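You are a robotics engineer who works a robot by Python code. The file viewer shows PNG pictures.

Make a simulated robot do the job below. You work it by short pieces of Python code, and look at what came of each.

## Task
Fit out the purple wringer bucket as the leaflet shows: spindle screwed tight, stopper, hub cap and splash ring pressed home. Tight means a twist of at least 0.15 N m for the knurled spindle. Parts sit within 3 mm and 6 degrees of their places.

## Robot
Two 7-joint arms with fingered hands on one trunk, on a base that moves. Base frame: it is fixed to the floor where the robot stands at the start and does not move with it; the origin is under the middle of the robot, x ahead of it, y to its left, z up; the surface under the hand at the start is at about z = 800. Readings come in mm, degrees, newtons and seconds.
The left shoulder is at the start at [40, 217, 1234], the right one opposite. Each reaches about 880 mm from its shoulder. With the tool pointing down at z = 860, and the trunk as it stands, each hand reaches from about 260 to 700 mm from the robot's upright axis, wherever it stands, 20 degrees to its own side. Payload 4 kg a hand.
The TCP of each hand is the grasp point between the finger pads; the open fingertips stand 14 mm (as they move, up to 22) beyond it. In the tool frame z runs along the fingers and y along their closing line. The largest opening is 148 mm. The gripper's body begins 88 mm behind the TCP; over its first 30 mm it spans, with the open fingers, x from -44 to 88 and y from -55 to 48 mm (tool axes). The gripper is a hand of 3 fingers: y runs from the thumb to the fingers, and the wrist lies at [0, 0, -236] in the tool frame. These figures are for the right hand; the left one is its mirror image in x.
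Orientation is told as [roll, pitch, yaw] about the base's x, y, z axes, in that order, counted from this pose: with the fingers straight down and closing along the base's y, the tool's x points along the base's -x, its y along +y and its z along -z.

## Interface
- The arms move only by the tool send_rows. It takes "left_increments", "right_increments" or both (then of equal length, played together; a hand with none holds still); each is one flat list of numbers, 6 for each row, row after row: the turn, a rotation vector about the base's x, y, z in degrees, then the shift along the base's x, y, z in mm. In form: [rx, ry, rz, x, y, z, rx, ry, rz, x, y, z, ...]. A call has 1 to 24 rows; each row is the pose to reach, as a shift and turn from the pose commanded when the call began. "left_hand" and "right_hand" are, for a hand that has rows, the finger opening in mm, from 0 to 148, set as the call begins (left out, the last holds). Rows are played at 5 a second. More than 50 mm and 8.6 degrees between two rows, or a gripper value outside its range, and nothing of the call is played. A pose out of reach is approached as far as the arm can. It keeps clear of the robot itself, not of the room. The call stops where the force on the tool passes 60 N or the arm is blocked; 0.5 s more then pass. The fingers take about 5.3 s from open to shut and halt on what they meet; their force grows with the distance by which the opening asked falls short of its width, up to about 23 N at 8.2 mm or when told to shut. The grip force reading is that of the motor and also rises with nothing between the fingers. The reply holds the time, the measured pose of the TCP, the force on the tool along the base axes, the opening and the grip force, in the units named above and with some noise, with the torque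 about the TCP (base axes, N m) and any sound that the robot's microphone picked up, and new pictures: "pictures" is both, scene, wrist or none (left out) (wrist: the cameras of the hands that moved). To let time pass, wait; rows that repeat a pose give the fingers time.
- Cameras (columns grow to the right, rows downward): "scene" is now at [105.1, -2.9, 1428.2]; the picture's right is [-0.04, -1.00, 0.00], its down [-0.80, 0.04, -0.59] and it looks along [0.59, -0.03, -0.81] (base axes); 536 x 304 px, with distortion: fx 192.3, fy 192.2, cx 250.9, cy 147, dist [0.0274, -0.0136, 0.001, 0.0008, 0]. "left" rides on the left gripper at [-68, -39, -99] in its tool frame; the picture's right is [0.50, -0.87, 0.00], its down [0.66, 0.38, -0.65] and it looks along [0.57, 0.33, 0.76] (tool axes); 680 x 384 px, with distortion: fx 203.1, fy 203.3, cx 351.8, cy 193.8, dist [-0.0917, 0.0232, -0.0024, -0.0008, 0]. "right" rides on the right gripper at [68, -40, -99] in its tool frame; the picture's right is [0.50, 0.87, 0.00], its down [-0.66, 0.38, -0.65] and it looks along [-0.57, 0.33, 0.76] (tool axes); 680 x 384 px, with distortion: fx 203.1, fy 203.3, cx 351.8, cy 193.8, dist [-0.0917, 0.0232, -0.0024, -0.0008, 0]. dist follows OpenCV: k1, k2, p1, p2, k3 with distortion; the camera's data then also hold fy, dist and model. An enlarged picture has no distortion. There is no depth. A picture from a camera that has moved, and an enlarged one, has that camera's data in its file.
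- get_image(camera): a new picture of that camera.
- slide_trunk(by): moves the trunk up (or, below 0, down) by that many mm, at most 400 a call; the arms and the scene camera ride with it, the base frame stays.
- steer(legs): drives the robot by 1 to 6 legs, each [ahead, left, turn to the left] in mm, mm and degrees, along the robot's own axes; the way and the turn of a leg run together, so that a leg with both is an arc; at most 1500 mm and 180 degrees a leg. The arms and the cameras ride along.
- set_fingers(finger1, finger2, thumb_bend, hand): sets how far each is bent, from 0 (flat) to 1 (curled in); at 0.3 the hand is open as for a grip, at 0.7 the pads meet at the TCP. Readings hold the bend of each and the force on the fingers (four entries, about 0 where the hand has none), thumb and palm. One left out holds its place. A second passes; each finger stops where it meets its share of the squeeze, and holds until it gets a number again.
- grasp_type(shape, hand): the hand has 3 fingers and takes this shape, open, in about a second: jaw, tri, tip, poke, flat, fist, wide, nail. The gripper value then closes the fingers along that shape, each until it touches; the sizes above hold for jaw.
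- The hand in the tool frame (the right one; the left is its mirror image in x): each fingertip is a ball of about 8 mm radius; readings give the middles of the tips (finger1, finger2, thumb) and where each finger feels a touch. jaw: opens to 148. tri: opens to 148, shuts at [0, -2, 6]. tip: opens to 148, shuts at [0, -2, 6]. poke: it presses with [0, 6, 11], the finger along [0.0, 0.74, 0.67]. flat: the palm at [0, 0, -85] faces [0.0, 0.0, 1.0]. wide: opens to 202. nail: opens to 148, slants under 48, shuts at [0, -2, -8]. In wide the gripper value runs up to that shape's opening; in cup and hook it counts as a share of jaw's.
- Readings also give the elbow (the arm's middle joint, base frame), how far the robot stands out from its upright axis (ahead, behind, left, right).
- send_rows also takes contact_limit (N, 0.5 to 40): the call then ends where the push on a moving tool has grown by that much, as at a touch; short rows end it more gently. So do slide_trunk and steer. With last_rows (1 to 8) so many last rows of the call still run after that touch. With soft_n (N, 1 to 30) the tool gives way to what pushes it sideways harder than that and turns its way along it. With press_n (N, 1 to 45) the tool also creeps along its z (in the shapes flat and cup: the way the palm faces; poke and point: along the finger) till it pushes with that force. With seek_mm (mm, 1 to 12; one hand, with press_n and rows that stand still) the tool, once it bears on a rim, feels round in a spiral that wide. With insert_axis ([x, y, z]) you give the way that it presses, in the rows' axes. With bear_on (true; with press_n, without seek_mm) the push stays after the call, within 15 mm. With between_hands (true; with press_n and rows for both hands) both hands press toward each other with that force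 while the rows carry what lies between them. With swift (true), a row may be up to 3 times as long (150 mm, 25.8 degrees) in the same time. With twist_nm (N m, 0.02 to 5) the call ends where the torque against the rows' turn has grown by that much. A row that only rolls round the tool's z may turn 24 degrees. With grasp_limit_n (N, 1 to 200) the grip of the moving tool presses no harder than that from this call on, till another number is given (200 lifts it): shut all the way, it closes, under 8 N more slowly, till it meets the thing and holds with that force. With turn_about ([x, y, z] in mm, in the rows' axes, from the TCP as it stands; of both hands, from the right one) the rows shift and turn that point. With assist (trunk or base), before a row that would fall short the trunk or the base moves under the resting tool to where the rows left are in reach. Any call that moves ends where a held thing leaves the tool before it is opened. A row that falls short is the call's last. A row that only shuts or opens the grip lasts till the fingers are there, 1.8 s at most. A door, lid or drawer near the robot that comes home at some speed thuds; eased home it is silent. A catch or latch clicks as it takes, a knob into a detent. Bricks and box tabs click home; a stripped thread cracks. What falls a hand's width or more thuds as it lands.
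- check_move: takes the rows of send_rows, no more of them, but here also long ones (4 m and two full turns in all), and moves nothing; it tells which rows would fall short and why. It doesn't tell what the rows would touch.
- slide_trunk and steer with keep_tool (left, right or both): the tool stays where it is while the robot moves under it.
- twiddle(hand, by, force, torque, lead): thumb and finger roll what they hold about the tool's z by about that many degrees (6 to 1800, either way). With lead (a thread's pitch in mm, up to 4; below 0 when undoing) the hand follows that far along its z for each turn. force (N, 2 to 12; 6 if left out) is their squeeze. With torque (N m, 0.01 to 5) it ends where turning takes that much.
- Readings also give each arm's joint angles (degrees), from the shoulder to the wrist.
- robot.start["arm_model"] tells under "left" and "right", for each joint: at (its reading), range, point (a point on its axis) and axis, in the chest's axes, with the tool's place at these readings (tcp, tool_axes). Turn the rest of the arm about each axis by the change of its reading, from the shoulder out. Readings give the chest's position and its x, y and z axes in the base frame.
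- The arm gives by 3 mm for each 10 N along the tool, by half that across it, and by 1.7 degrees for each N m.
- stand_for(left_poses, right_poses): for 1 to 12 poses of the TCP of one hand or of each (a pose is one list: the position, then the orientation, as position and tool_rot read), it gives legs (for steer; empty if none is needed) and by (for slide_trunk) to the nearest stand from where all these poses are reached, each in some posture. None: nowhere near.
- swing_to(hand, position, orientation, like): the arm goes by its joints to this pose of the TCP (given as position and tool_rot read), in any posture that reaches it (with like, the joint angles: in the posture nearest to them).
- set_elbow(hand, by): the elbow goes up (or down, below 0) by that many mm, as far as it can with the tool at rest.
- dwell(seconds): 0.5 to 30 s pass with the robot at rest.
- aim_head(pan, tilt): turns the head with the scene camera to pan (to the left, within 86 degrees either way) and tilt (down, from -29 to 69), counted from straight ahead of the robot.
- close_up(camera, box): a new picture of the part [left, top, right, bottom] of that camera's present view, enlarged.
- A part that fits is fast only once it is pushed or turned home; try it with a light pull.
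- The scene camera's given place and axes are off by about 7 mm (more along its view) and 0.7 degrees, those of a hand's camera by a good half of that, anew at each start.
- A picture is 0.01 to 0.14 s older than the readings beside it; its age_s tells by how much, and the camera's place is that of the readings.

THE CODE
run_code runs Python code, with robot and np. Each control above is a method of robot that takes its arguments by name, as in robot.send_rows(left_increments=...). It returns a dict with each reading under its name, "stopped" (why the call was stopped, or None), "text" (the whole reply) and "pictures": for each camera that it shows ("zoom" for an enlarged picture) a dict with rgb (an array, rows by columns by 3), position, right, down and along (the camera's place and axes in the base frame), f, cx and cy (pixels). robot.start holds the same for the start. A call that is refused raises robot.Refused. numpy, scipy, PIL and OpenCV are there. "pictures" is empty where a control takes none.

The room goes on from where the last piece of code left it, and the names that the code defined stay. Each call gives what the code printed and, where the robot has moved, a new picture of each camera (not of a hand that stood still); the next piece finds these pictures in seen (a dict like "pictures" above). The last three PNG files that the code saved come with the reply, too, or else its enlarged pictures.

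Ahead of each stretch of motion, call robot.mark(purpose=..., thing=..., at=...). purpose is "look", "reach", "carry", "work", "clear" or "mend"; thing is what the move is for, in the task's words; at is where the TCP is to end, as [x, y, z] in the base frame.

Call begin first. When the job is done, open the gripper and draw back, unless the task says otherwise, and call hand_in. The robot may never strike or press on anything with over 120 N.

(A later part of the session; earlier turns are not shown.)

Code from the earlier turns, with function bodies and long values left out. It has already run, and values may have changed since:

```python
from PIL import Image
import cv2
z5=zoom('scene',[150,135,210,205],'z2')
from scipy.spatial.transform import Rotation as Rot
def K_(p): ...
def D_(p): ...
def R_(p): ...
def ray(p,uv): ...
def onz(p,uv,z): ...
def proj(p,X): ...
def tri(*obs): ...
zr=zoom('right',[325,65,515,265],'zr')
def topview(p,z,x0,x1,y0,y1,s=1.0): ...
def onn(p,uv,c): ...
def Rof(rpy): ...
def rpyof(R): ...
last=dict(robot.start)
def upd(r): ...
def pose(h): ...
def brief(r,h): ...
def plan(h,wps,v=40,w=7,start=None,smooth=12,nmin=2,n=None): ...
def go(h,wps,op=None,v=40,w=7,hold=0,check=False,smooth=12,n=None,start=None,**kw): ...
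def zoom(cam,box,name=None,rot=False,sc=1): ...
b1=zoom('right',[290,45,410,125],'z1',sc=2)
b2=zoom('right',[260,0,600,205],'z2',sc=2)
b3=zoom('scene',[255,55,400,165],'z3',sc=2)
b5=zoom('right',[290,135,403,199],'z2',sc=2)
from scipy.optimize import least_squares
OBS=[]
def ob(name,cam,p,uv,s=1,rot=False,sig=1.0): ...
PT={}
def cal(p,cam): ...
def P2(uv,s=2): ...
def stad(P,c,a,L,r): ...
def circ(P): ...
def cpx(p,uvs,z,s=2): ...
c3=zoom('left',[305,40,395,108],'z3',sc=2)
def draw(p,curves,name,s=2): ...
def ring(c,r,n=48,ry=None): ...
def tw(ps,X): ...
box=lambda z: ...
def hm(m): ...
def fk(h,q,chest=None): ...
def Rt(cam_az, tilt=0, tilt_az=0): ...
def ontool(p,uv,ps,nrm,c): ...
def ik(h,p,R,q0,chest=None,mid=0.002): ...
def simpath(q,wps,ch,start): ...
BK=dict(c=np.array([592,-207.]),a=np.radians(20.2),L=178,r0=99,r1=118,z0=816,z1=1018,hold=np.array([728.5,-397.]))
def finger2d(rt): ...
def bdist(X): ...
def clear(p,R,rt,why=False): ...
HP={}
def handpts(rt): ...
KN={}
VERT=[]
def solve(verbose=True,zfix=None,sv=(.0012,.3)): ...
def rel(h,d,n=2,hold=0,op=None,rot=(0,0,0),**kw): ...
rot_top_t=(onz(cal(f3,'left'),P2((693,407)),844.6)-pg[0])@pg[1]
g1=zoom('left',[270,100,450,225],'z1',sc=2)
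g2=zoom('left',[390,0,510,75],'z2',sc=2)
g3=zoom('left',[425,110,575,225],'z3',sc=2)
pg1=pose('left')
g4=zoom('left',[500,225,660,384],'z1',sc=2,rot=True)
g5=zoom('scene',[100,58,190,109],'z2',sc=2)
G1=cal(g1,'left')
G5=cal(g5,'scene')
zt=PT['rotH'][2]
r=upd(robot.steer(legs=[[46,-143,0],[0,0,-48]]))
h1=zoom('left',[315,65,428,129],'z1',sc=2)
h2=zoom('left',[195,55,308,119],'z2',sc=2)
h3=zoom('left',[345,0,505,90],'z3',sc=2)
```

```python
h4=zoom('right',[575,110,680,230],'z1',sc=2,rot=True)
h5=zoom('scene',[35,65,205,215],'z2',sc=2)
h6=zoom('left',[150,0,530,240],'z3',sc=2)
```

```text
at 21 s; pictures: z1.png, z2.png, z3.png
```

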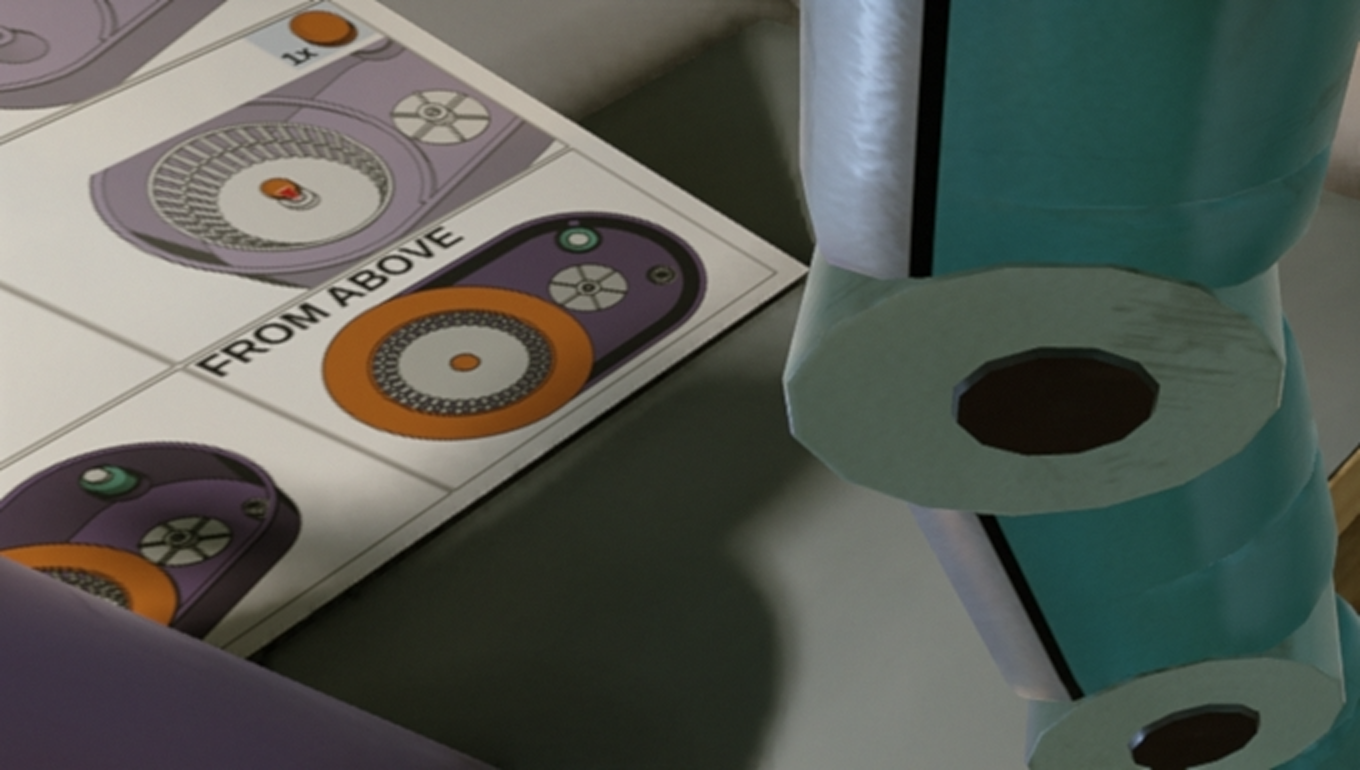

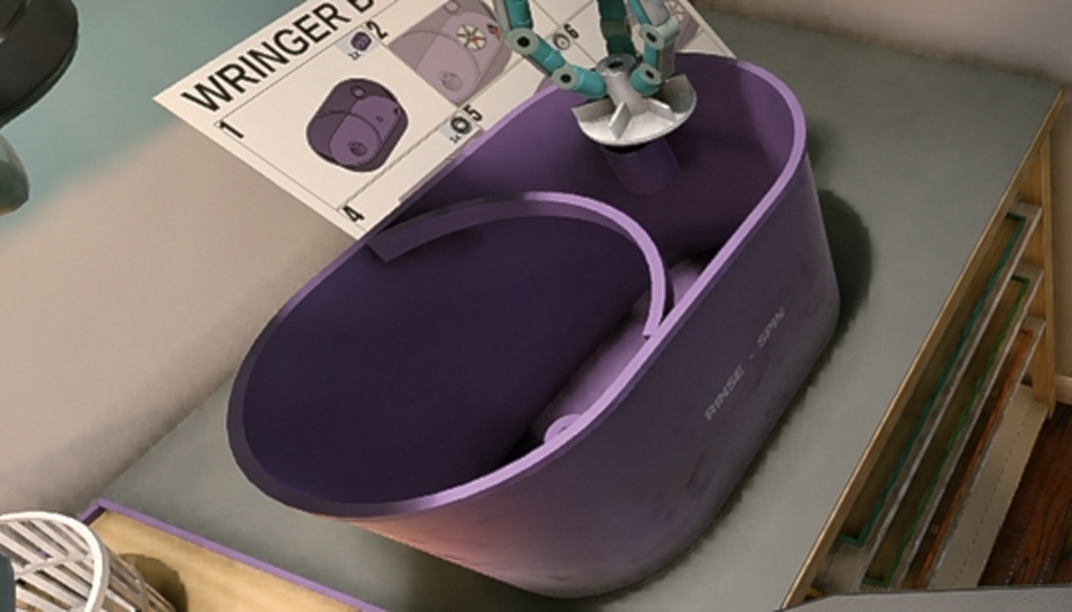

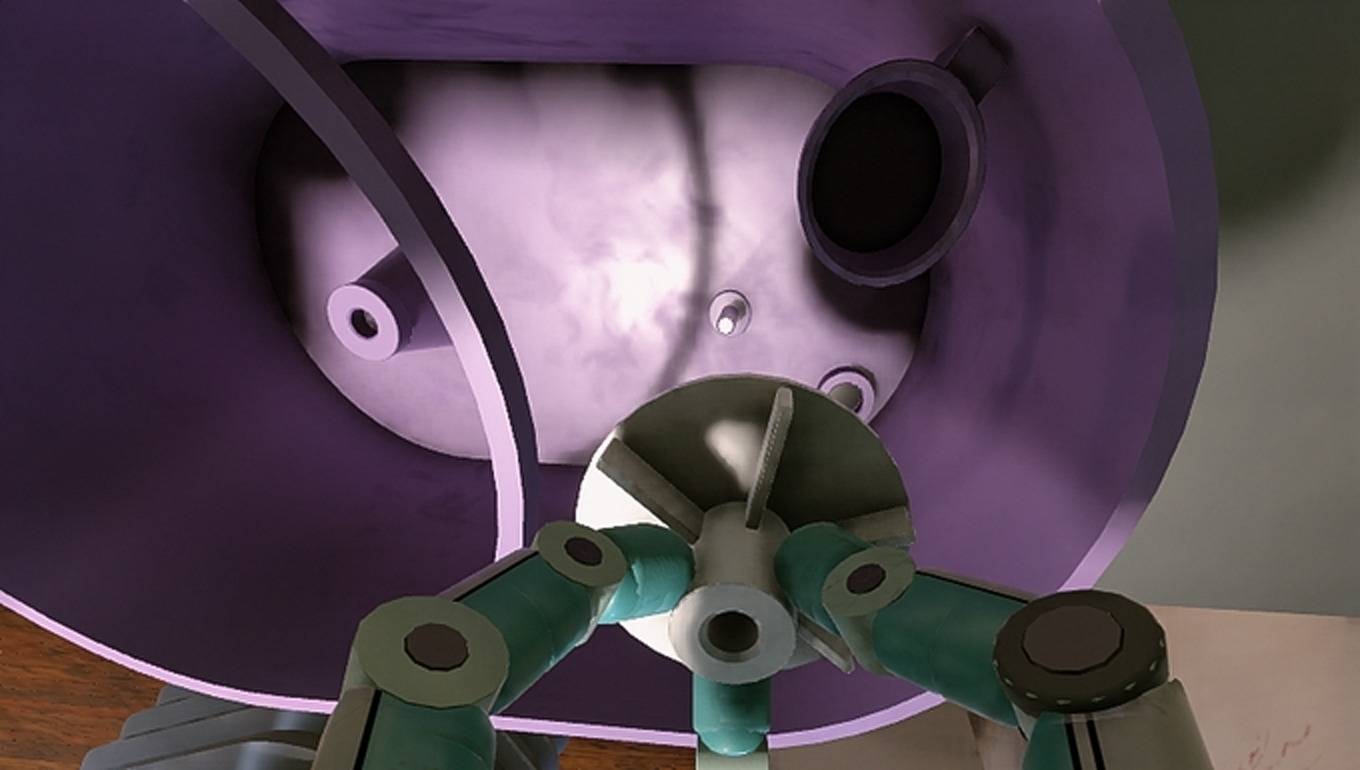

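```python
H1=cal(h1,'left');H2=cal(h2,'left');H3=cal(h3,'left')
print('pred post',(proj(H2,PT['post'])+.5)*2-.5,onz(H2,P2((542,504)),PT['post'][2]),PT['post'])
def cob(name,cam,p,uvs,z,s=2,sig=1):
    q=cal(p,cam);c,res=cpx(q,uvs,z,s);print(name,c,res);ob(name,cam,p,proj(q,[c[0],c[1],z])[0],1,sig=sig)
OBS[:]=[o for o in OBS if not(o['name']=='holder' and o['cam']=='right')]
cob('holder','right',b5,[(461,410),(610,288),(766,420),(615,545)],972)
cob('holder','left',h3,[(297,450),(400,225),(575,147),(705,200),(766,370),(690,605),(490,712),(345,640)],972)
cob('drain','left',h1,[(843,619),(885,571),(945,552),(1010,573),(1050,650),(1035,715)],818)
for a_ in [('post','left',h2,(542,504),2),('pin','left',h1,(487,378),2),('pin','right',b1,(722,554),2),('pinb','left',h1,(502,335),2),('pinb','right',b1,(723,520),2),
  ('lTL','scene',h5,(153,98),2),('arcf','scene',h5,(644,331),2),('arcb','scene',h5,(367,243),2)]:ob(*a_)
VERT.append(('pin','pinb'))
solve(['post','pin','pinb','drain','holder','arcf','arcb','lTL','rotor'])
H6=cal(h6,'left');B2=cal(b2,'right');H5=cal(h5,'scene');B3=cal(b3,'scene');H1=cal(h1,'left');B1=cal(b1,'right')
rimpx=[(B2,u) for u in [(600,52),(400,145),(270,210),(170,272),(110,355),(88,450),(105,570),(170,670),(270,730),(390,746),(560,708),(1130,428),(1220,290),(1258,150),(1250,50)]]+[(H6,u) for u in [(1103,5),(1160,150),(1175,280),(1150,420),(1068,580),(900,700),(790,732),(650,730),(500,715),(300,698),(150,664),(20,603)]]+[(H5,u) for u in [(243,410),(290,485),(400,502),(520,460),(720,252),(795,130),(760,72)]]
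flpx=[(B2,u) for u in [(720,38),(790,55),(840,125),(852,200),(830,290),(780,370),(700,430),(560,480),(400,536),(320,520),(250,460),(224,370),(240,290),(290,230),(400,172)]]+[(H6,u) for u in [(450,61),(750,66),(810,78),(255,190),(300,345),(380,425),(480,460),(570,465)]]+[(H1,u) for u in [(1214,460),(1140,605),(1040,738)]]
def fb(x):
    return np.r_[stad([onz(p,P2(u),x[6]) for p,u in rimpx],x[:2],x[2],x[3],x[4]),stad([onz(p,P2(u),x[7]) for p,u in flpx],x[:2],x[2],x[3],x[5])]
s=least_squares(fb,[597,-207,.352,178,118,99,1012,810]);print(s.x,np.degrees(s.x[2]),s.fun.round(1))
```

```text
pred post [[550.49 504.36]] [ 596.9  -206.44  876.47] [ 597.31 -207.58  876.47]
holder [ 733.91 -399.81   24.33] [-0.2  0.2 -0.2  0.2]
holder [ 733.83 -400.77   24.83] [ 0.  -0.  -0.1  0.2 -0.1  0.1 -0.1  0.1]
drain [ 637.32 -451.19   16.96] [-0.2  0.2  0.2 -0.1 -0.2  0.2]
scene [-0.63 -0.   -0.34] [2.92 2.66 3.51] +- [0.18 0.14 0.12] [1.99 2.31 1.45]
left [ 0.08 -0.22  0.21] [-2.92 -5.66  4.66] +- [0.14 0.11 0.11] [0.55 0.65 0.83]
right [-0.38 -0.37 -0.43] [-0.26  4.43  5.43] +- [0.15 0.1  0.1 ] [0.84 1.08 0.99]
arcb [ 716.4 -206.  1015.4] +- [2.  1.1 2.1] [1.1 1.3 1.9]
arcf [ 503.9 -281.9 1015.1] +- [1.  0.9 1.9] [0.4 1.5 2.4]
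drain [ 636.5 -452.1  815. ] +- [0.8 0.8 2.4] [0.5 1.8 0.1]
holder [ 733.7 -400.3  974.5] +- [0.6 0.6 1.6] [0.4 0.1 0.1]
lTL [ 906.9 -174.8 1063.9] +- [1.5 0.9 1.3] [0.1 0.2 0.8 0.5]
pin [ 652.8 -372.1  833.7] +- [0.7 0.6 2.3] [0.  0.3]
pinb [ 652.8 -372.1  806.2] +- [0.7 0.6 2.6] [0.1 0.1]
post [ 597.4 -208.4  878.5] +- [0.7 0.8 1.5] [0.2 0.6 0.1]
rotor [679.1 255.9 843.7] +- [0.4 0.6 1. ] [0.1 0.4 0.5 0.2 1.  0.2]
[ 597.53 -209.09    0.34  179.75  117.87  100.37 1014.72  803.81] 19.42883837743673 [ 0.6  1.8  1.7  1.7  1.1 -0.5 -0.2  1.5  0.7 -1.2 -0.5  0.   1.2  0.4 -0.4  1.   0.5  0.3 -0.6  0.2 -2.2 -1.2 -0.7 -1.4 -0.4 -0.9  0.2 -0.8 -2.9
 -1.2 -1.1 -1.1 -0.5  4.7  0.2  1.4  0.1  0.7  0.2  0.5 -0.5 -0.8  1.2 -3.1 -2.  -1.6 -0.2 -0.   0.8  0.3  1.   0.5  0.3  1.5  0.3  0.1 -0.6  0.4
 -0.3 -0.2]
at 21 s; pictures: none, as the robot has not moved
```

```python
BK.update(c=np.array([597.5,-208.7]),a=np.radians(19.4),L=180,r0=100,r1=118,z0=804,z1=1015,hold=np.array([733.7,-400.3]))
def finger2d(rt):
    T=[8,18,34,81.5];I=lambda v:np.interp(rt,T,v)
    return np.array([[35,-85],[I([43,50,58,64]),I([-40,-42,-46,-52])],[I([24,33,47,75]),I([-12,-13,-15,-22])],[rt,5.8]])
HP.clear()
Rr=Rt(21,6,266)
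for z in (1060,1020,990,960,930,900,880,842):
    best=max((clear([652.8+dx,-372.1+dy,z],Rr,19)-.03*np.hypot(dx,dy),dx,dy) for dx in range(-24,16,2) for dy in range(-40,10,2))
    print(z,np.round(best,1),'on axis',clear([652.8,-372.1,z],Rr,19,True))
print(clear([652.8,-372.1,842],Rr,25,True),clear([652.8,-372.1,865],Rr,25,True))
def pathclear(W,rt,**k):
    rows=plan('left',W,v=8,**k);p0,R0_=k.get('start') or pose('left')
    c=[(clear(p0+r_[3:],Rot.from_rotvec(np.radians(r_[:3])).as_matrix()@R0_,rt),i) for i,r_ in enumerate(rows)];m,i=min(c);r_=rows[i]
    print('least room',round(m,1),'at',p0+r_[3:],clear(p0+r_[3:],Rot.from_rotvec(np.radians(r_[:3])).as_matrix()@R0_,rt,True))
```

```text
1060 [ 69.6   0.  -40. ] on axis [('wall', 'finger', 89.7), ('arc', 'finger', 42.7), ('holder', 'finger', 78.9)]
1020 [ 47.5   0.  -38. ] on axis [('wall', 'finger', 68.4), ('arc', 'finger', 17.7), ('holder', 'finger', 48.1)]
990 [ 34.7  -2.  -36. ] on axis [('wall', 'finger', 55.9), ('arc', 'finger', 5.7), ('holder', 'finger', 28.7)]
960 [ 29.  -2. -38.] on axis [('wall', 'cam', 50.9), ('arc', 'finger', -1.6), ('holder', 'finger', 15.2)]
930 [ 27.4  -6.  -32. ] on axis [('wall', 'cam', 29.0), ('arc', 'finger', 4.4), ('holder', 'finger', 8.7)]
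900 [ 18.8 -24.  -16. ] on axis [('wall', 'cam', 20.1), ('arc', 'palm-100', 9.7), ('holder', 'finger', 8.7)]
880 [ 10.2 -22.   -4. ] on axis [('wall', 'cam', 18.4), ('arc', 'palm-118', 11.5), ('holder', 'finger', 8.7)]
842 [13.5 -6.   8. ] on axis [('wall', 'cam', 15.1), ('arc', 'palm-136', 18.8), ('holder', 'cam', 5.4)]
[('wall', 'cam', 15.1), ('arc', 'palm-136', 18.8), ('holder', 'cam', 5.4)] [('wall', 'cam', 17.1), ('arc', 'palm-136', 13.2), ('holder', 'cam', 5.4)]
at 21 s; pictures: none, as the robot has not moved
```

```python
def Rz(a): return Rot.from_euler('z',a,degrees=True).as_matrix()
for d in (0,2,4,6):print(d,[clear([652.8,-372.1,z],Rz(d)@Rr,23,True) for z in (842,870)])
Rr2=Rz(2.5)@Rr
W=[([650,-398,985],Rr2),([648,-390,935],Rr2),([652.8,-371.6,890],Rr2),([652.8,-371.6,878],Rr2)]
pathclear(W,19,smooth=8);go('left',W,v=22,check=True)
r=go('left',W,v=22,smooth=8,hold=1)
i1=zoom('left',[270,100,450,225],'z1',sc=2)
i2=zoom('scene',[90,50,205,150],'z2',sc=2)
```

```text
0 [[('wall', 'cam', 15.1), ('arc', 'palm-136', 18.8), ('holder', 'cam', 5.4)], [('wall', 'cam', 17.5), ('arc', 'palm-118', 11.9), ('holder', 'cam', 5.8)]]
2 [[('wall', 'cam', 14.9), ('arc', 'palm-136', 19.1), ('holder', 'cam', 8.2)], [('wall', 'cam', 17.3), ('arc', 'palm-118', 12.3), ('holder', 'cam', 8.5)]]
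4 [[('wall', 'cam', 14.8), ('arc', 'palm-136', 19.5), ('holder', 'palm-136', 10.7)], [('wall', 'cam', 17.2), ('arc', 'palm-118', 12.7), ('holder', 'finger', 7.7)]]
6 [[('wall', 'cam', 14.7), ('arc', 'palm-136', 19.5), ('holder', 'palm-136', 10.5)], [('wall', 'cam', 17.1), ('arc', 'palm-118', 13.0), ('holder', 'finger', 6.6)]]
least room 6.9 at [ 652.76 -371.75  880.71] [('wall', 'cam', 18.1), ('arc', 'palm-118', 11.6), ('holder', 'finger', 6.9)]
every row is in reach
left fingertips at the last pose, as now bent (base frame): [[654.0, -352.0, 874.0], [635.0, -378.0, 872.0], [667.0, -381.0, 871.0]]
t 23.9 stopped: None {'position': [652.0, -371.0, 877.0], 'tool_rot': [3.3, -4.6, 53.3], 'contact_force': [0.7, -0.2, -1.1], 'torque': [-0.02, -0.03, -0.01], 'finger_gap': 21.7, 'gripper_force': 5.3, 'finger forces': [5.2, 4.6, 0.0, 0.0, 5.2, 0.0], 'fingertips': [[-14.8, 9.4, 5.7], [17.4, 9.7, 5.9], [-0.5, -19.1, 5.9]], 'joint angles': [75.3, 37.2, -85.4, 70.4, -134.1, 105.9, 12.1]}
at 24 s; pictures: scene, left, z1.png, z2.png
```

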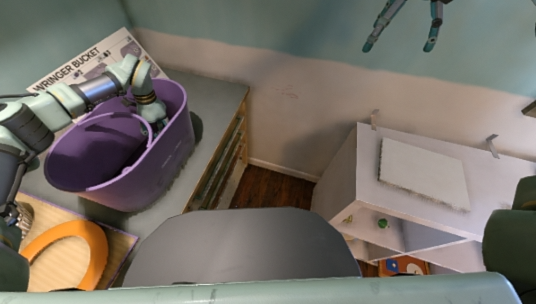

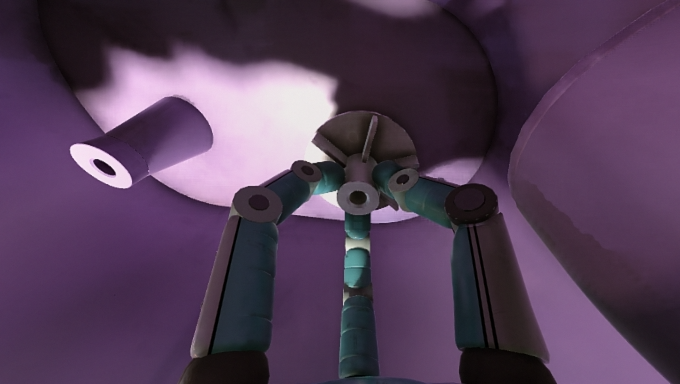

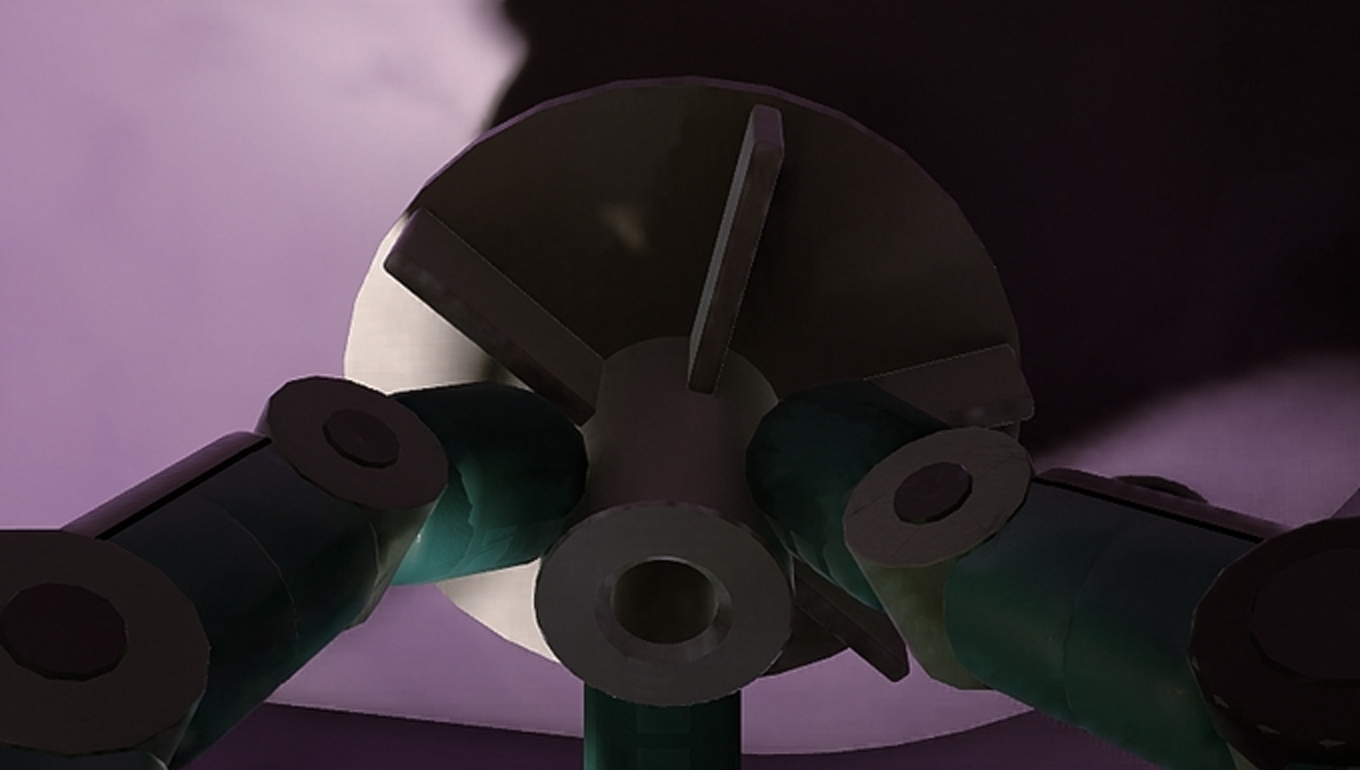

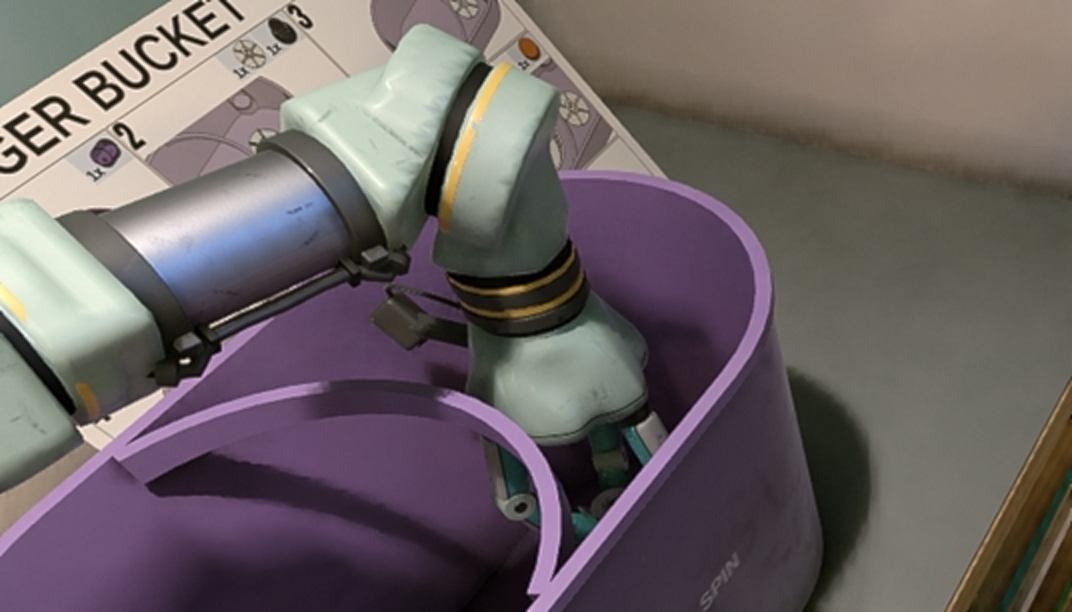

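```python
print(last['left_elbow'],last['chest position'],fk('left',last['left_joint angles'])[2].round())
i3=zoom('left',[55,85,225,195],'z1',sc=2)
I1=cal(i1,'left');pp=pose('left')
print(onz(I1,P2((664,606)),pp[0][2]+3),cpx(I1,[(346,350),(400,218),(540,111),(690,85),(850,127),(963,222),(1018,330)],pp[0][2]+3-34.5))
```

```text
[580.6, -123.0, 1159.8] [51.0, -146.8, 1233.2] [[ 183.  -76. 1234.]
 [ 236.  -30. 1234.]
 [ 341.  -50. 1212.]
 [ 582. -125. 1158.]
 [ 623. -207. 1141.]
 [ 649. -393. 1114.]
 [ 649. -387. 1059.]]
[ 653.48 -370.66  880.  ] (array([ 651.99, -370.45,   40.58]), array([ 0.1, -0.2,  0. ,  0.1,  0. , -0.2,  0.1]))
at 24 s; pictures: z1.png
```

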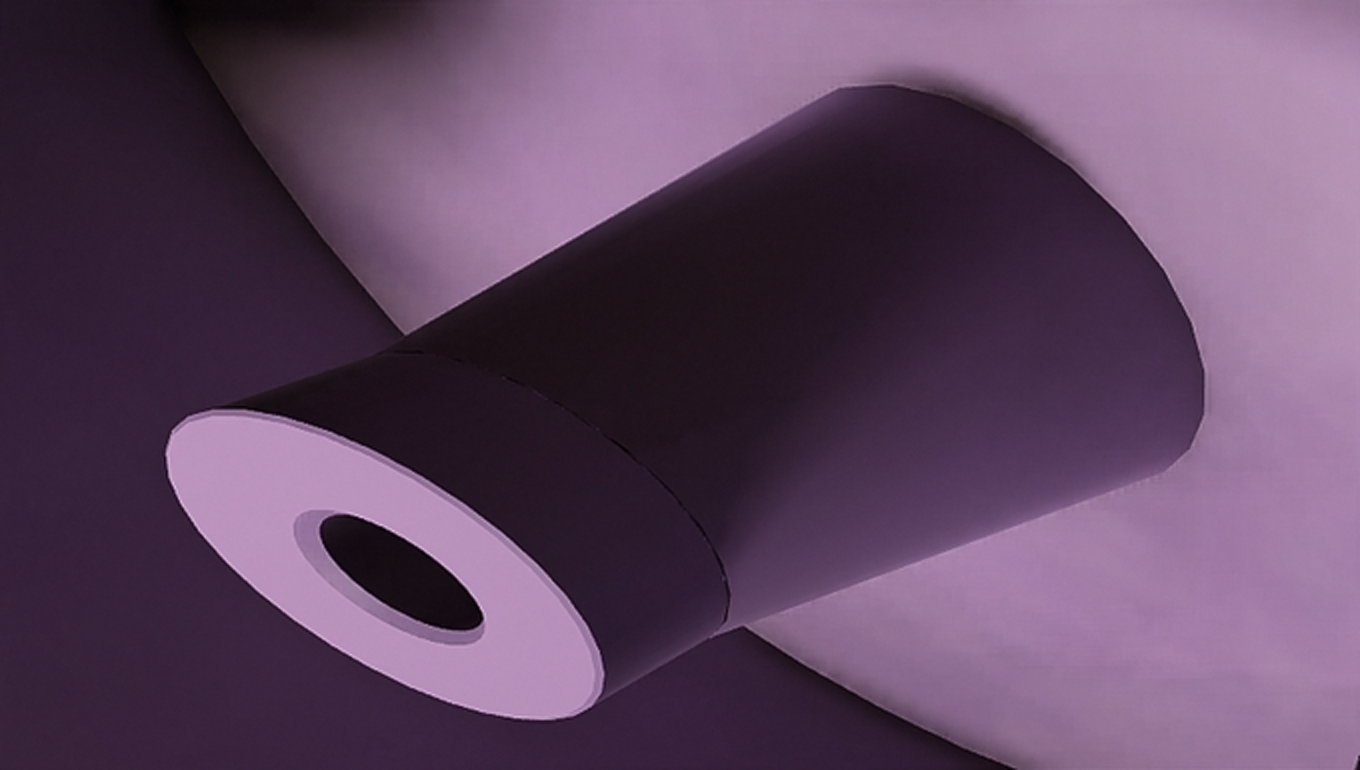

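```python
cob('post','left',i3,[(293,530),(325,509),(410,540),(486,625),(455,645),(360,608)],878.5)
solve(['post','pin','pinb','drain','holder'])
I1=cal(i1,'left');c,_=cpx(I1,[(346,350),(400,218),(540,111),(690,85),(850,127),(963,222),(1018,330)],pp[0][2]+3-34.5)
d=PT['pin'][:2]-c[:2];print(d)
def rows(h,R_,op=None,**kw):
    a={h+'_increments':[float(x) for x in np.round(np.array(R_,float),2).ravel()]}
    if op is not None:a[h+'_hand']=op
    r=upd(robot.send_rows(**a,**kw));brief(r,h);say(r);return r
def say(r):
    for l in r['text'].split('\n'):
        if not l.startswith(('left_','right_','clock','chest','head','stands','robot x','trunk travel')) or l.startswith(('left_mean','left_touch','left_elbow')):print('  |',l)
assert np.linalg.norm(d)<3.5
d=d*.7
r=rows('left',[[0,0,0,*d,-z] for z in (2,5,8,11,14,18,22,26,30,33,36,38)],contact_limit=3)
j1=zoom('left',[270,100,450,225],'z1',sc=2)
```

```text
post [ 595.48 -207.56    7.64] [-0.  -0.1  0.1 -0.  -0.1  0.1]
scene [-0.62  0.01 -0.34] [2.86 2.71 3.4 ] +- [0.18 0.14 0.12] [1.99 2.3  1.45]
left [ 0.01 -0.23  0.22] [-2.87 -5.86  4.51] +- [0.12 0.11 0.1 ] [0.54 0.61 0.76]
right [-0.38 -0.38 -0.44] [-0.29  4.47  5.28] +- [0.15 0.1  0.1 ] [0.83 1.08 0.97]
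drain [ 636.3 -452.1  815.9] +- [0.8 0.7 2.2] [0.4 1.7 0.1]
holder [ 733.5 -400.3  974.9] +- [0.6 0.5 1.5] [0.5 0.1 0. ]
pin [ 652.6 -372.2  834.5] +- [0.7 0.5 2.1] [0.  0.3]
pinb [ 652.6 -372.1  807.2] +- [0.7 0.5 2.3] [0.1 0.1]
post [ 597.3 -208.9  879.5] +- [0.6 0.7 1. ] [0.1 1.1 0.2 0.1]
[ 0.5  -1.74]
t 26.9 stopped: stopped in row 12 (left hand): the force on the tool changed by as much as was asked; the commanded pose now lies on the row's line, as far along as the tool got {'position': [651.9, -372.3, 843.4], 'tool_rot': [3.3, -4.7, 53.3], 'contact_force': [1.2, -1.8, 0.6], 'torque': [-0.03, -0.03, -0.02], 'finger_gap': 21.6, 'gripper_force': 8.1, 'finger forces': [6.6, 6.6, 0.0, 0.1, 8.7, 0.0], 'fingertips': [[-14.8, 9.4, 5.7], [17.4, 9.7, 5.9], [0.2, -18.8, 6.0]], 'joint angles': [72.0, 35.8, -84.9, 67.4, -134.3, 102.0, 12.7]}
  | left_touch: [[-9.8, 4.9, 5.0], [11.7, 5.6, 6.0], [0.6, -12.7, 6.4]]
  | left_elbow: [576.7, -126.7, 1138.3]
  | left joints allow a turn about the tool's z of: [190.0, -170.0]
  | stopped in row 12 (left hand): the force on the tool changed by as much as was asked; the commanded pose now lies on the row's line, as far along as the tool got
at 27 s; pictures: scene, left, z1.png
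```

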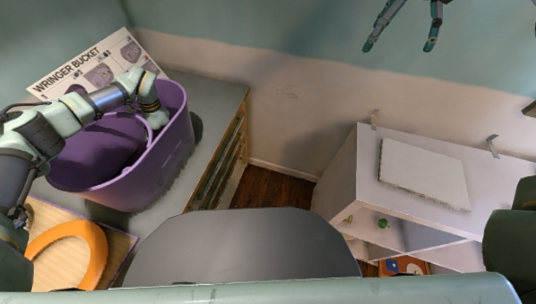

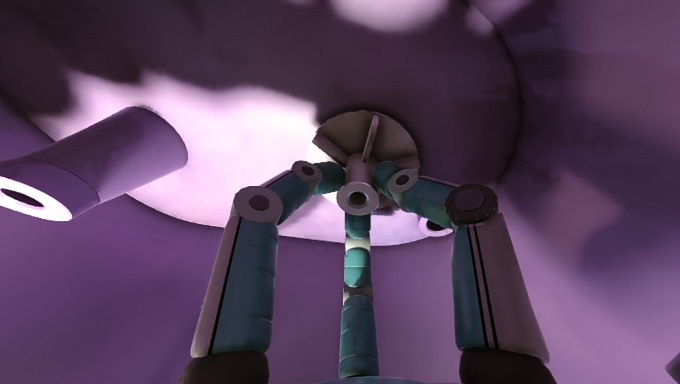

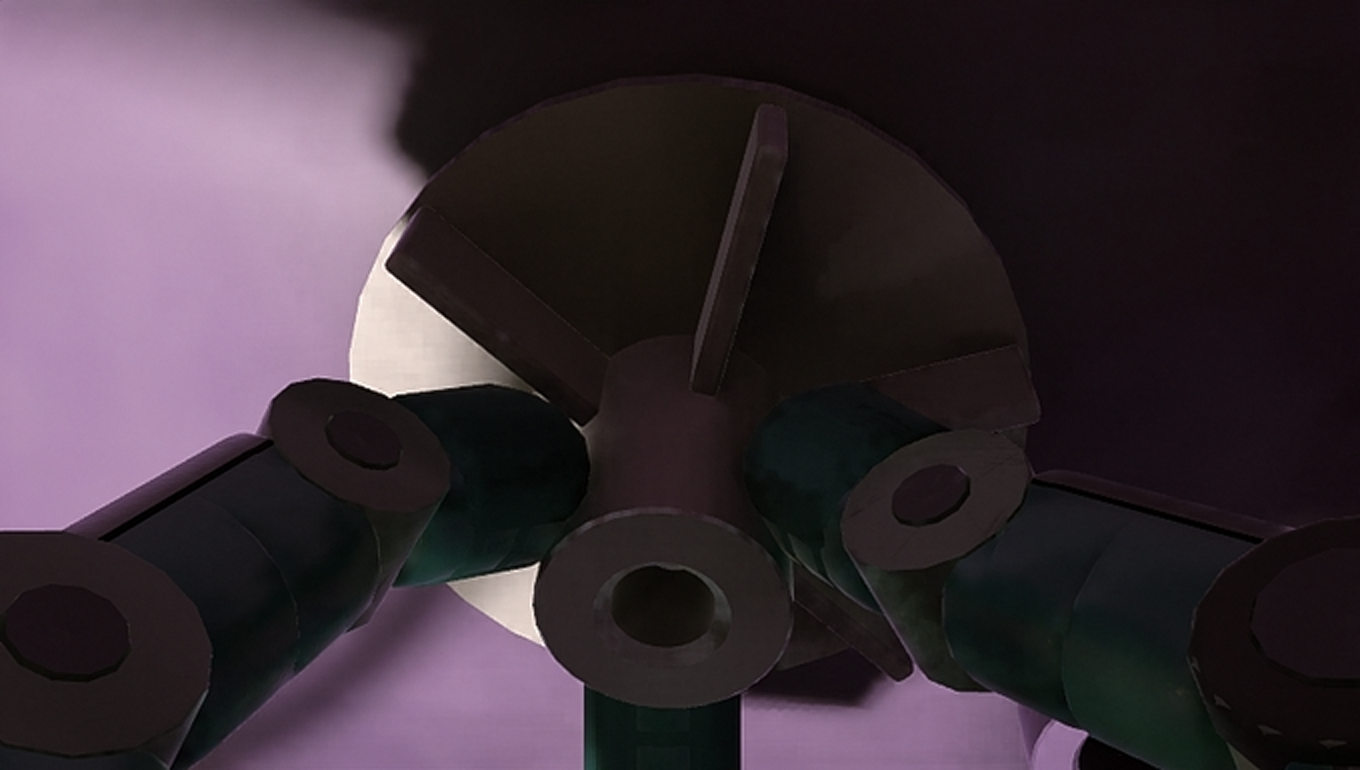

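```python
robot.mark(purpose='clear',thing='rotor',at=[648,-392,1045])
W=[([652,-372.3,872],Rr2),([646,-390,930],Rr2),([649,-398,985],Rr2),([648,-392,1045],Rr2)]
pathclear(W,24,smooth=6)
R_w=np.vstack([np.zeros((2,6)),plan('left',W,v=24,smooth=6)])
r=rows('left',R_w,op=32)
k1=zoom('left',[320,70,460,160],'z1',sc=2)
k2=zoom('left',[150,0,560,280],'z2',sc=2)
```

```text
least room 7.2 at [ 651.34 -374.23  877.85] [('wall', 'cam', 20.0), ('arc', 'palm-118', 13.7), ('holder', 'finger', 7.2)]
t 30.5 stopped: None {'position': [648.2, -388.9, 1043.9], 'tool_rot': [3.5, -5.1, 53.4], 'contact_force': [-0.3, -0.4, 0.3], 'torque': [0.01, 0.0, 0.01], 'finger_gap': 31.0, 'gripper_force': 0.1, 'finger forces': [0.0, 0.0, 0.1, 0.0, 0.0, 0.0], 'fingertips': [[-21.2, 12.6, 6.5], [19.5, 11.6, 6.0], [0.1, -24.4, 5.8]], 'joint angles': [95.7, 35.9, -91.5, 70.9, -129.8, 122.9, 4.6]}
  | left_elbow: [585.3, -136.4, 1262.9]
  | left joints allow a turn about the tool's z of: [180.0, -180.0]
at 30 s; pictures: scene, left, z1.png, z2.png
```

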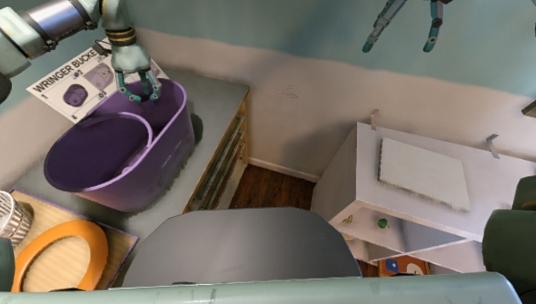

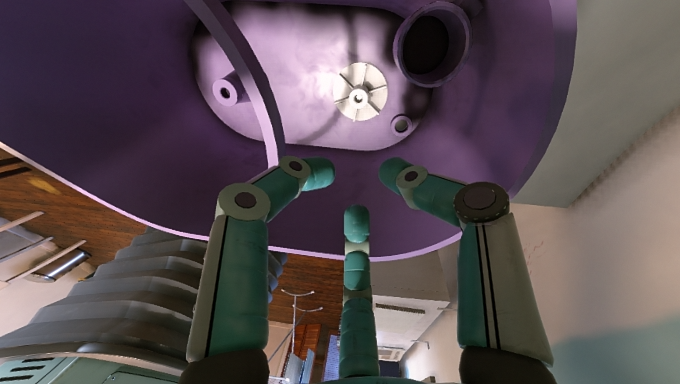

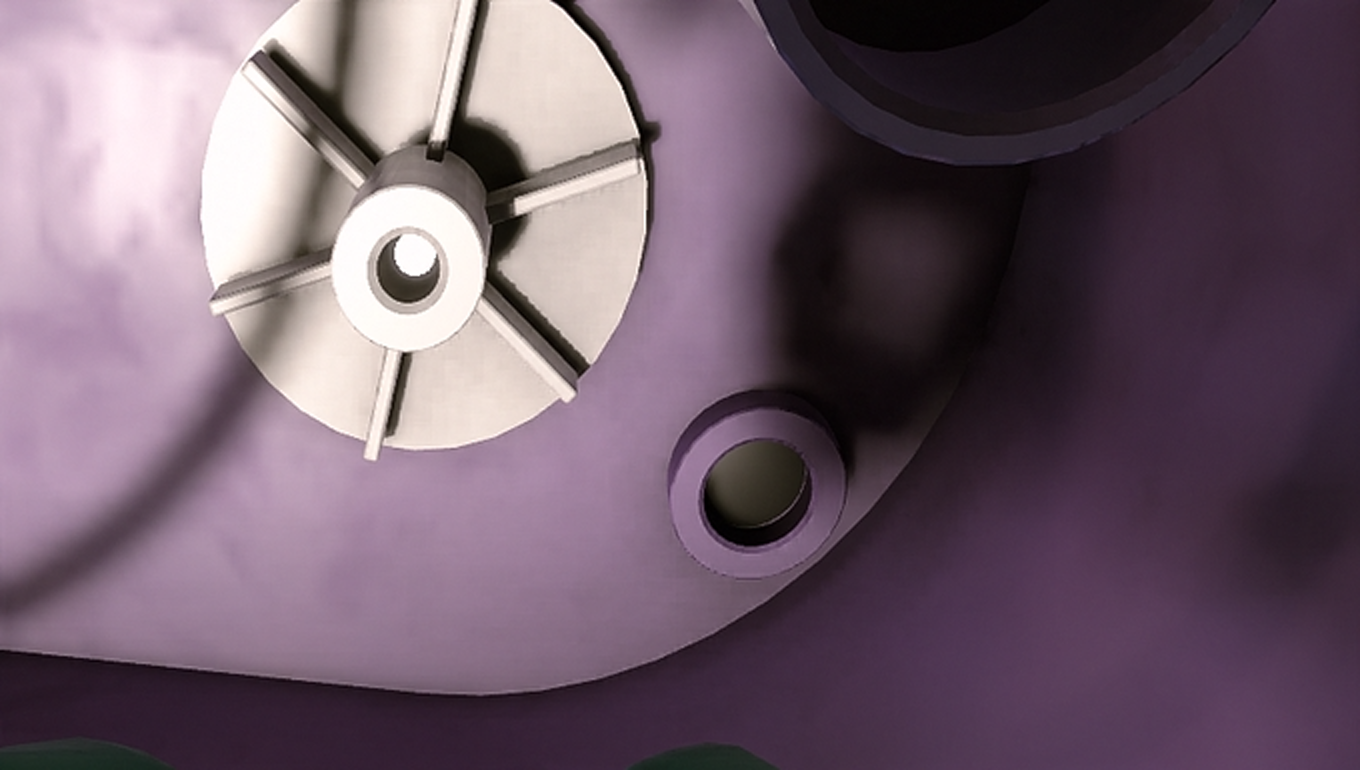

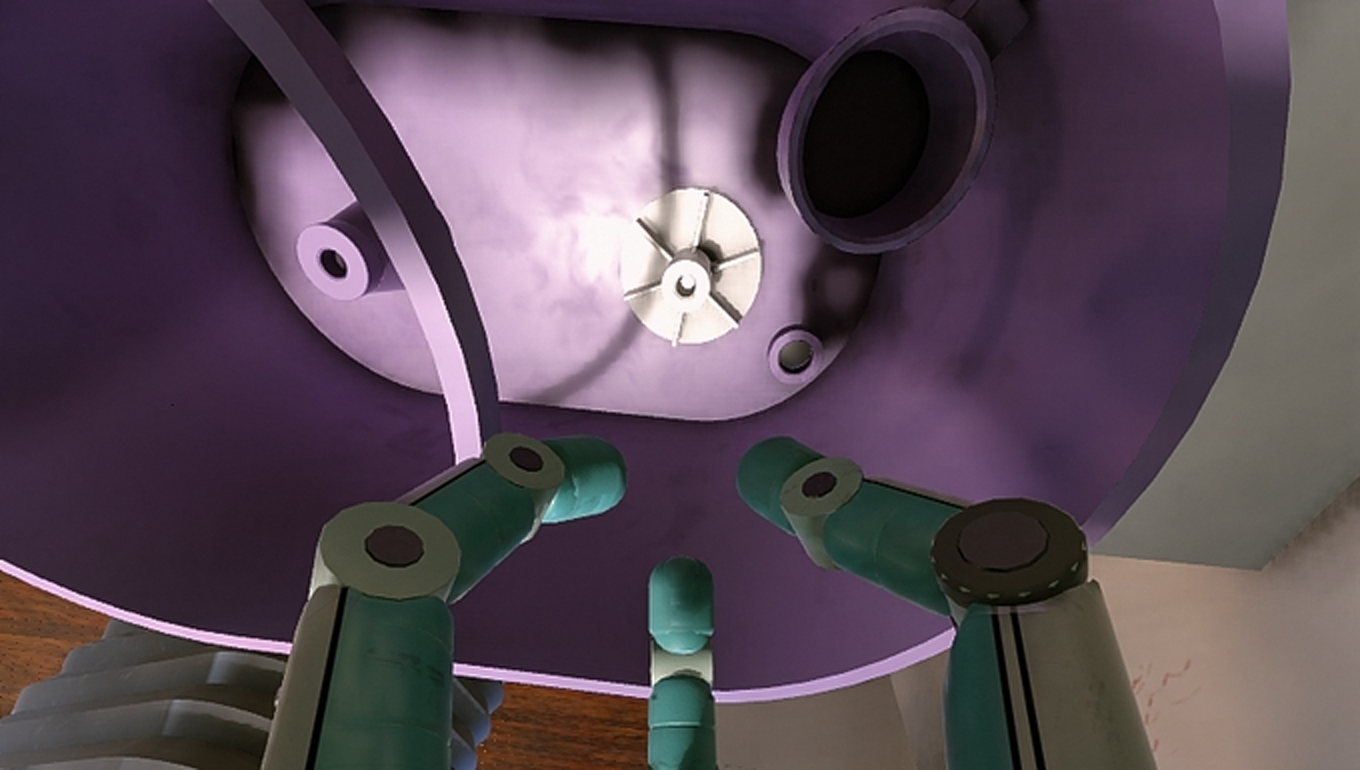

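```python
K1=cal(k1,'left');K2=cal(k2,'left')
print(cpx(K1,[(669,495),(700,428),(765,406),(825,430),(846,485),(820,548),(752,579),(690,552)],816),PT['drain'])
print(cpx(K1,[(700,495),(762,438),(814,488),(752,550)],816),cpx(K1,[(706,495),(810,488),(752,545)],815))
print(onz(K2,P2((333,262)),879.5),PT['post'],onz(K1,P2((408,270)),846),onz(K1,P2((414,253)),834.5))
fl=[onz(K1,P2(u),805) for u in [(1025,200),(965,370),(910,465),(840,540),(750,612),(660,660),(570,685),(480,695),(200,670)]]
u_=np.array([np.sin(BK['a']),-np.cos(BK['a'])]);print(stad(fl,BK['c'],BK['a'],180,100),np.linalg.norm(np.array(fl)[:,:2]-PT['drain'][:2],axis=1))
C2=BK['c']+180*u_;dd=PT['drain'][:2]-C2;print(C2,np.linalg.norm(dd),np.degrees(np.arctan2(dd[1],dd[0])))
p=np.array([636.3,-452.1,858])
for tilt in (12,15,18,21,24,27,30):
  for fam in (range(115,160,3),range(345,400,3)):
    best=max((min(clear(p+[0,0,dz]-Rt(ca,tilt,ta)[:,2]*5.8-[0,0,5.8],Rt(ca,tilt,ta),18) for dz in(0,15)),ca,ta) for ca in fam for ta in range(30,120,4))
    R=Rt(best[1],tilt,best[2]);print(tilt,np.round(best,1),clear(p-R[:,2]*5.8-[0,0,5.8],R,18,True))
def gam(p,name,g=.5,s=2):
    im=(255*(p['rgb']/255.)**g).astype(np.uint8);Image.fromarray(cv2.resize(im,None,fx=s,fy=s,interpolation=cv2.INTER_CUBIC)).save(name+'.png')
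gam({'rgb':zr['rgb'][190:280,360:470]},'z1',.55,8);gam({'rgb':z5['rgb'][5:100,180:290]},'z2',.55,8);gam({'rgb':c3['rgb'][30:200,150:330]},'z3',.45,4)
```

```text
(array([ 636.43, -452.54,   17.1 ]), array([-0.1,  0.6, -0.2, -0.3, -0.1,  0.3,  0.2, -0.5])) [ 636.32 -452.09  815.9 ]
(array([ 636.3 , -452.61,   11.02]), array([-0.1,  0.1, -0.1,  0.1])) (array([ 636.08, -453.09,   10.03]), array([-0., -0.,  0.]))
[ 598.51 -209.32  879.5 ] [ 597.29 -208.94  879.47] [ 652.17 -372.28  846.  ] [ 652.38 -372.42  834.5 ]
[ 0.95  0.73  1.24  0.37  0.27  0.38 -0.28 -0.43 -0.27] [ 65.77  43.36  31.33  23.98  29.33  42.82  57.39  72.68 124.64]
[ 657.29 -378.48] 76.53885060949747 -105.90397322593616
12 [ -1.9 133.   78. ] [('wall', 'finger', -1.9), ('arc', 'cam', 34.3), ('holder', 'palm-136', 26.2)]
12 [ -7.4 360.  114. ] [('wall', 'finger', -7.4), ('arc', 'palm-181', 44.0), ('holder', 'cam', -6.7)]
15 [  0.6 133.   78. ] [('wall', 'finger', 0.6), ('arc', 'cam', 34.5), ('holder', 'palm-136', 23.0)]
15 [ -6.1 357.  114. ] [('wall', 'finger', -5.7), ('arc', 'palm-181', 34.5), ('holder', 'cam', -6.1)]
18 [  3.1 136.   70. ] [('wall', 'finger', 3.1), ('arc', 'palm-181', 31.6), ('holder', 'palm-136', 15.6)]
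18 [ -4.7 354.  118. ] [('wall', 'finger', -4.7), ('arc', 'palm-181', 26.9), ('holder', 'cam', -2.6)]
21 [  5.6 136.   70. ] [('wall', 'finger', 5.6), ('arc', 'palm-200', 23.2), ('holder', 'palm-136', 11.8)]
21 [ -1.6 399.   70. ] [('wall', 'finger', -1.6), ('arc', 'palm-200', 23.2), ('holder', 'cam', -1.5)]
24 [  7.7 136.   70. ] [('wall', 'finger', 7.7), ('arc', 'palm-200', 14.2), ('holder', 'palm-136', 9.5)]
24 [  1.4 399.   70. ] [('wall', 'finger', 1.6), ('arc', 'palm-200', 14.3), ('holder', 'cam', 1.4)]
27 [  6. 142.  70.] [('wall', 'finger', 7.3), ('arc', 'palm-200', 6.0), ('holder', 'palm-136', 7.7)]
27 [  3.4 399.   70. ] [('wall', 'finger', 3.4), ('arc', 'palm-200', 5.6), ('holder', 'palm-136', 4.0)]
30 [  1.9 148.   66. ] [('wall', 'finger', 7.7), ('arc', 'palm-200', 1.9), ('holder', 'palm-136', 2.3)]
30 [ -0.8 399.   70. ] [('wall', 'finger', 5.0), ('arc', 'palm-200', -0.8), ('holder', 'palm-136', 2.8)]
at 30 s; pictures: z1.png, z2.png, z3.png
```

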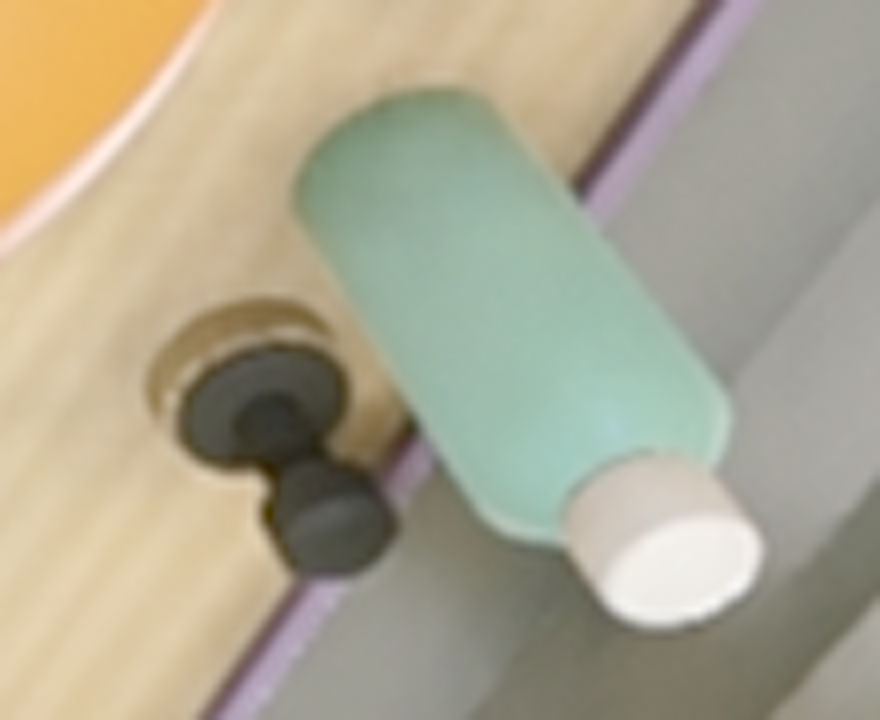

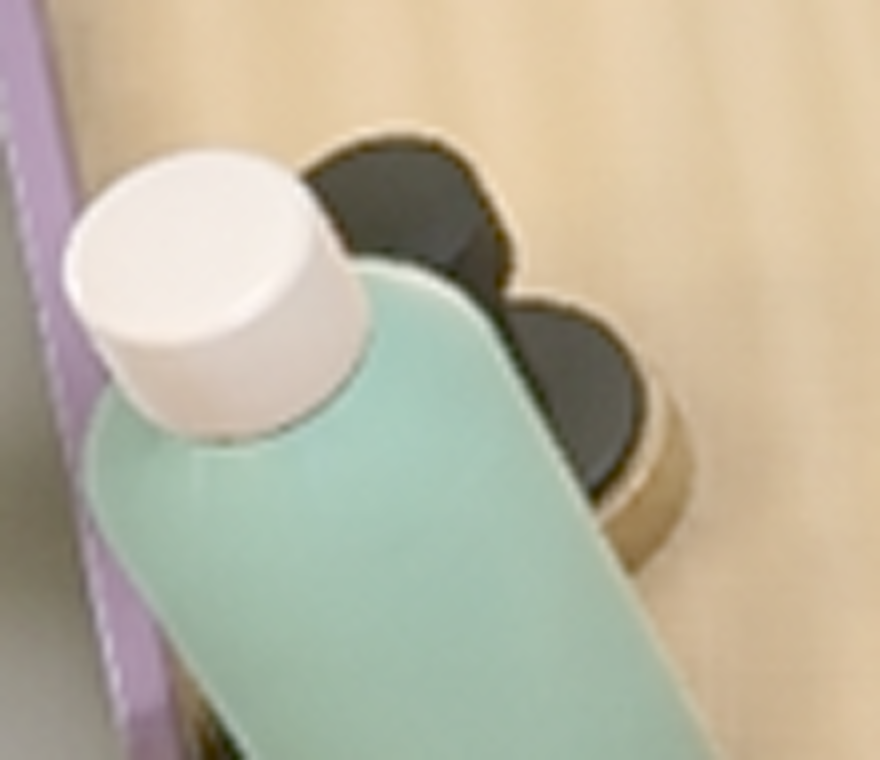

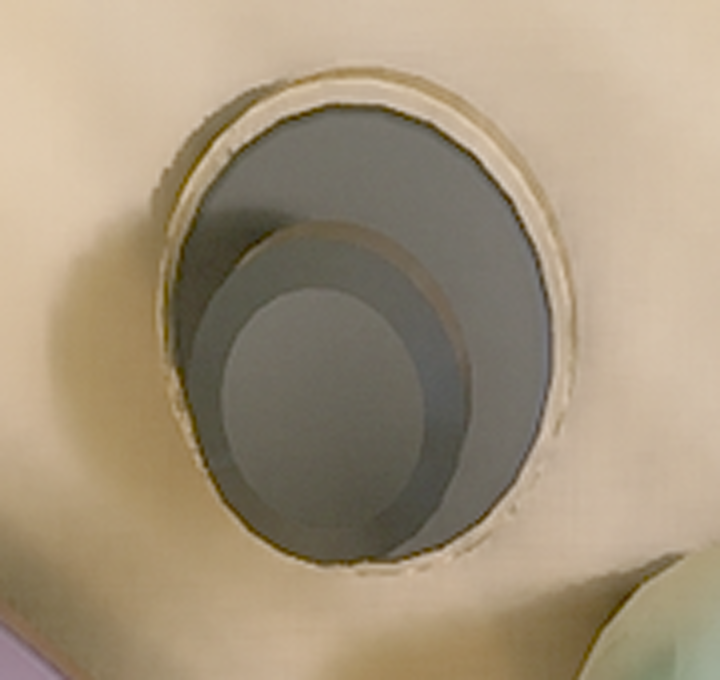

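```python
cob('drain','left',k1,[(700,495),(762,438),(814,488),(752,550)],816);ob('pin','left',k1,(414,253),2)
Rs=Rt(77,21,14)
kc=np.array([545.2,269.1,850]);gs=kc-Rs[:,2]*5.8;pre=gs-Rs[:,2]*42
W=[([640,-330,1062],Rt(30,3,300)),([600,-40,1055],Rt(55,12,0)),([575,220,965],Rt(74,20,12)),(pre,Rs)]
go('left',W,v=42,smooth=30,check=True);pathclear(W,28,smooth=30)
robot.mark(purpose='reach',thing='stopper',at=gs.round(1).tolist())
r=go('left',W,v=42,smooth=30,op=40,hold=1);say(r)
m1=zoom('left',[290,100,420,215]);gam(m1,'z1',.6)
```

```text
drain [ 636.3  -452.61   11.02] [-0.1  0.1 -0.1  0.1]
every row is in reach
left fingertips at the last pose, as now bent (base frame): [[543.0, 287.0, 895.0], [555.0, 248.0, 894.0], [582.0, 277.0, 881.0]]
least room 21.9 at [ 605.64  -80.54 1055.61] [('wall', 'finger', 21.9), ('arc', 'finger', 21.9), ('holder', 'finger', 302.3)]
t 35.4 stopped: None {'position': [563.2, 274.2, 896.5], 'tool_rot': [21.0, -1.0, 106.6], 'contact_force': [-0.1, 0.1, 0.8], 'torque': [-0.05, 0.01, 0.05], 'finger_gap': 38.7, 'gripper_force': 0.2, 'finger forces': [0.0, 0.0, 0.0, 0.0, 0.0, 0.1], 'fingertips': [[-24.4, 14.0, 5.9], [24.2, 14.2, 6.2], [-0.2, -28.1, 5.9]], 'joint angles': [94.0, 119.8, -113.3, 80.2, -115.3, 108.8, -10.4]}
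  | left_elbow: [381.6, 308.0, 1211.5]
  | left joints allow a turn about the tool's z of: [160.0, -200.0]
at 35 s; pictures: scene, left, z1.png
```

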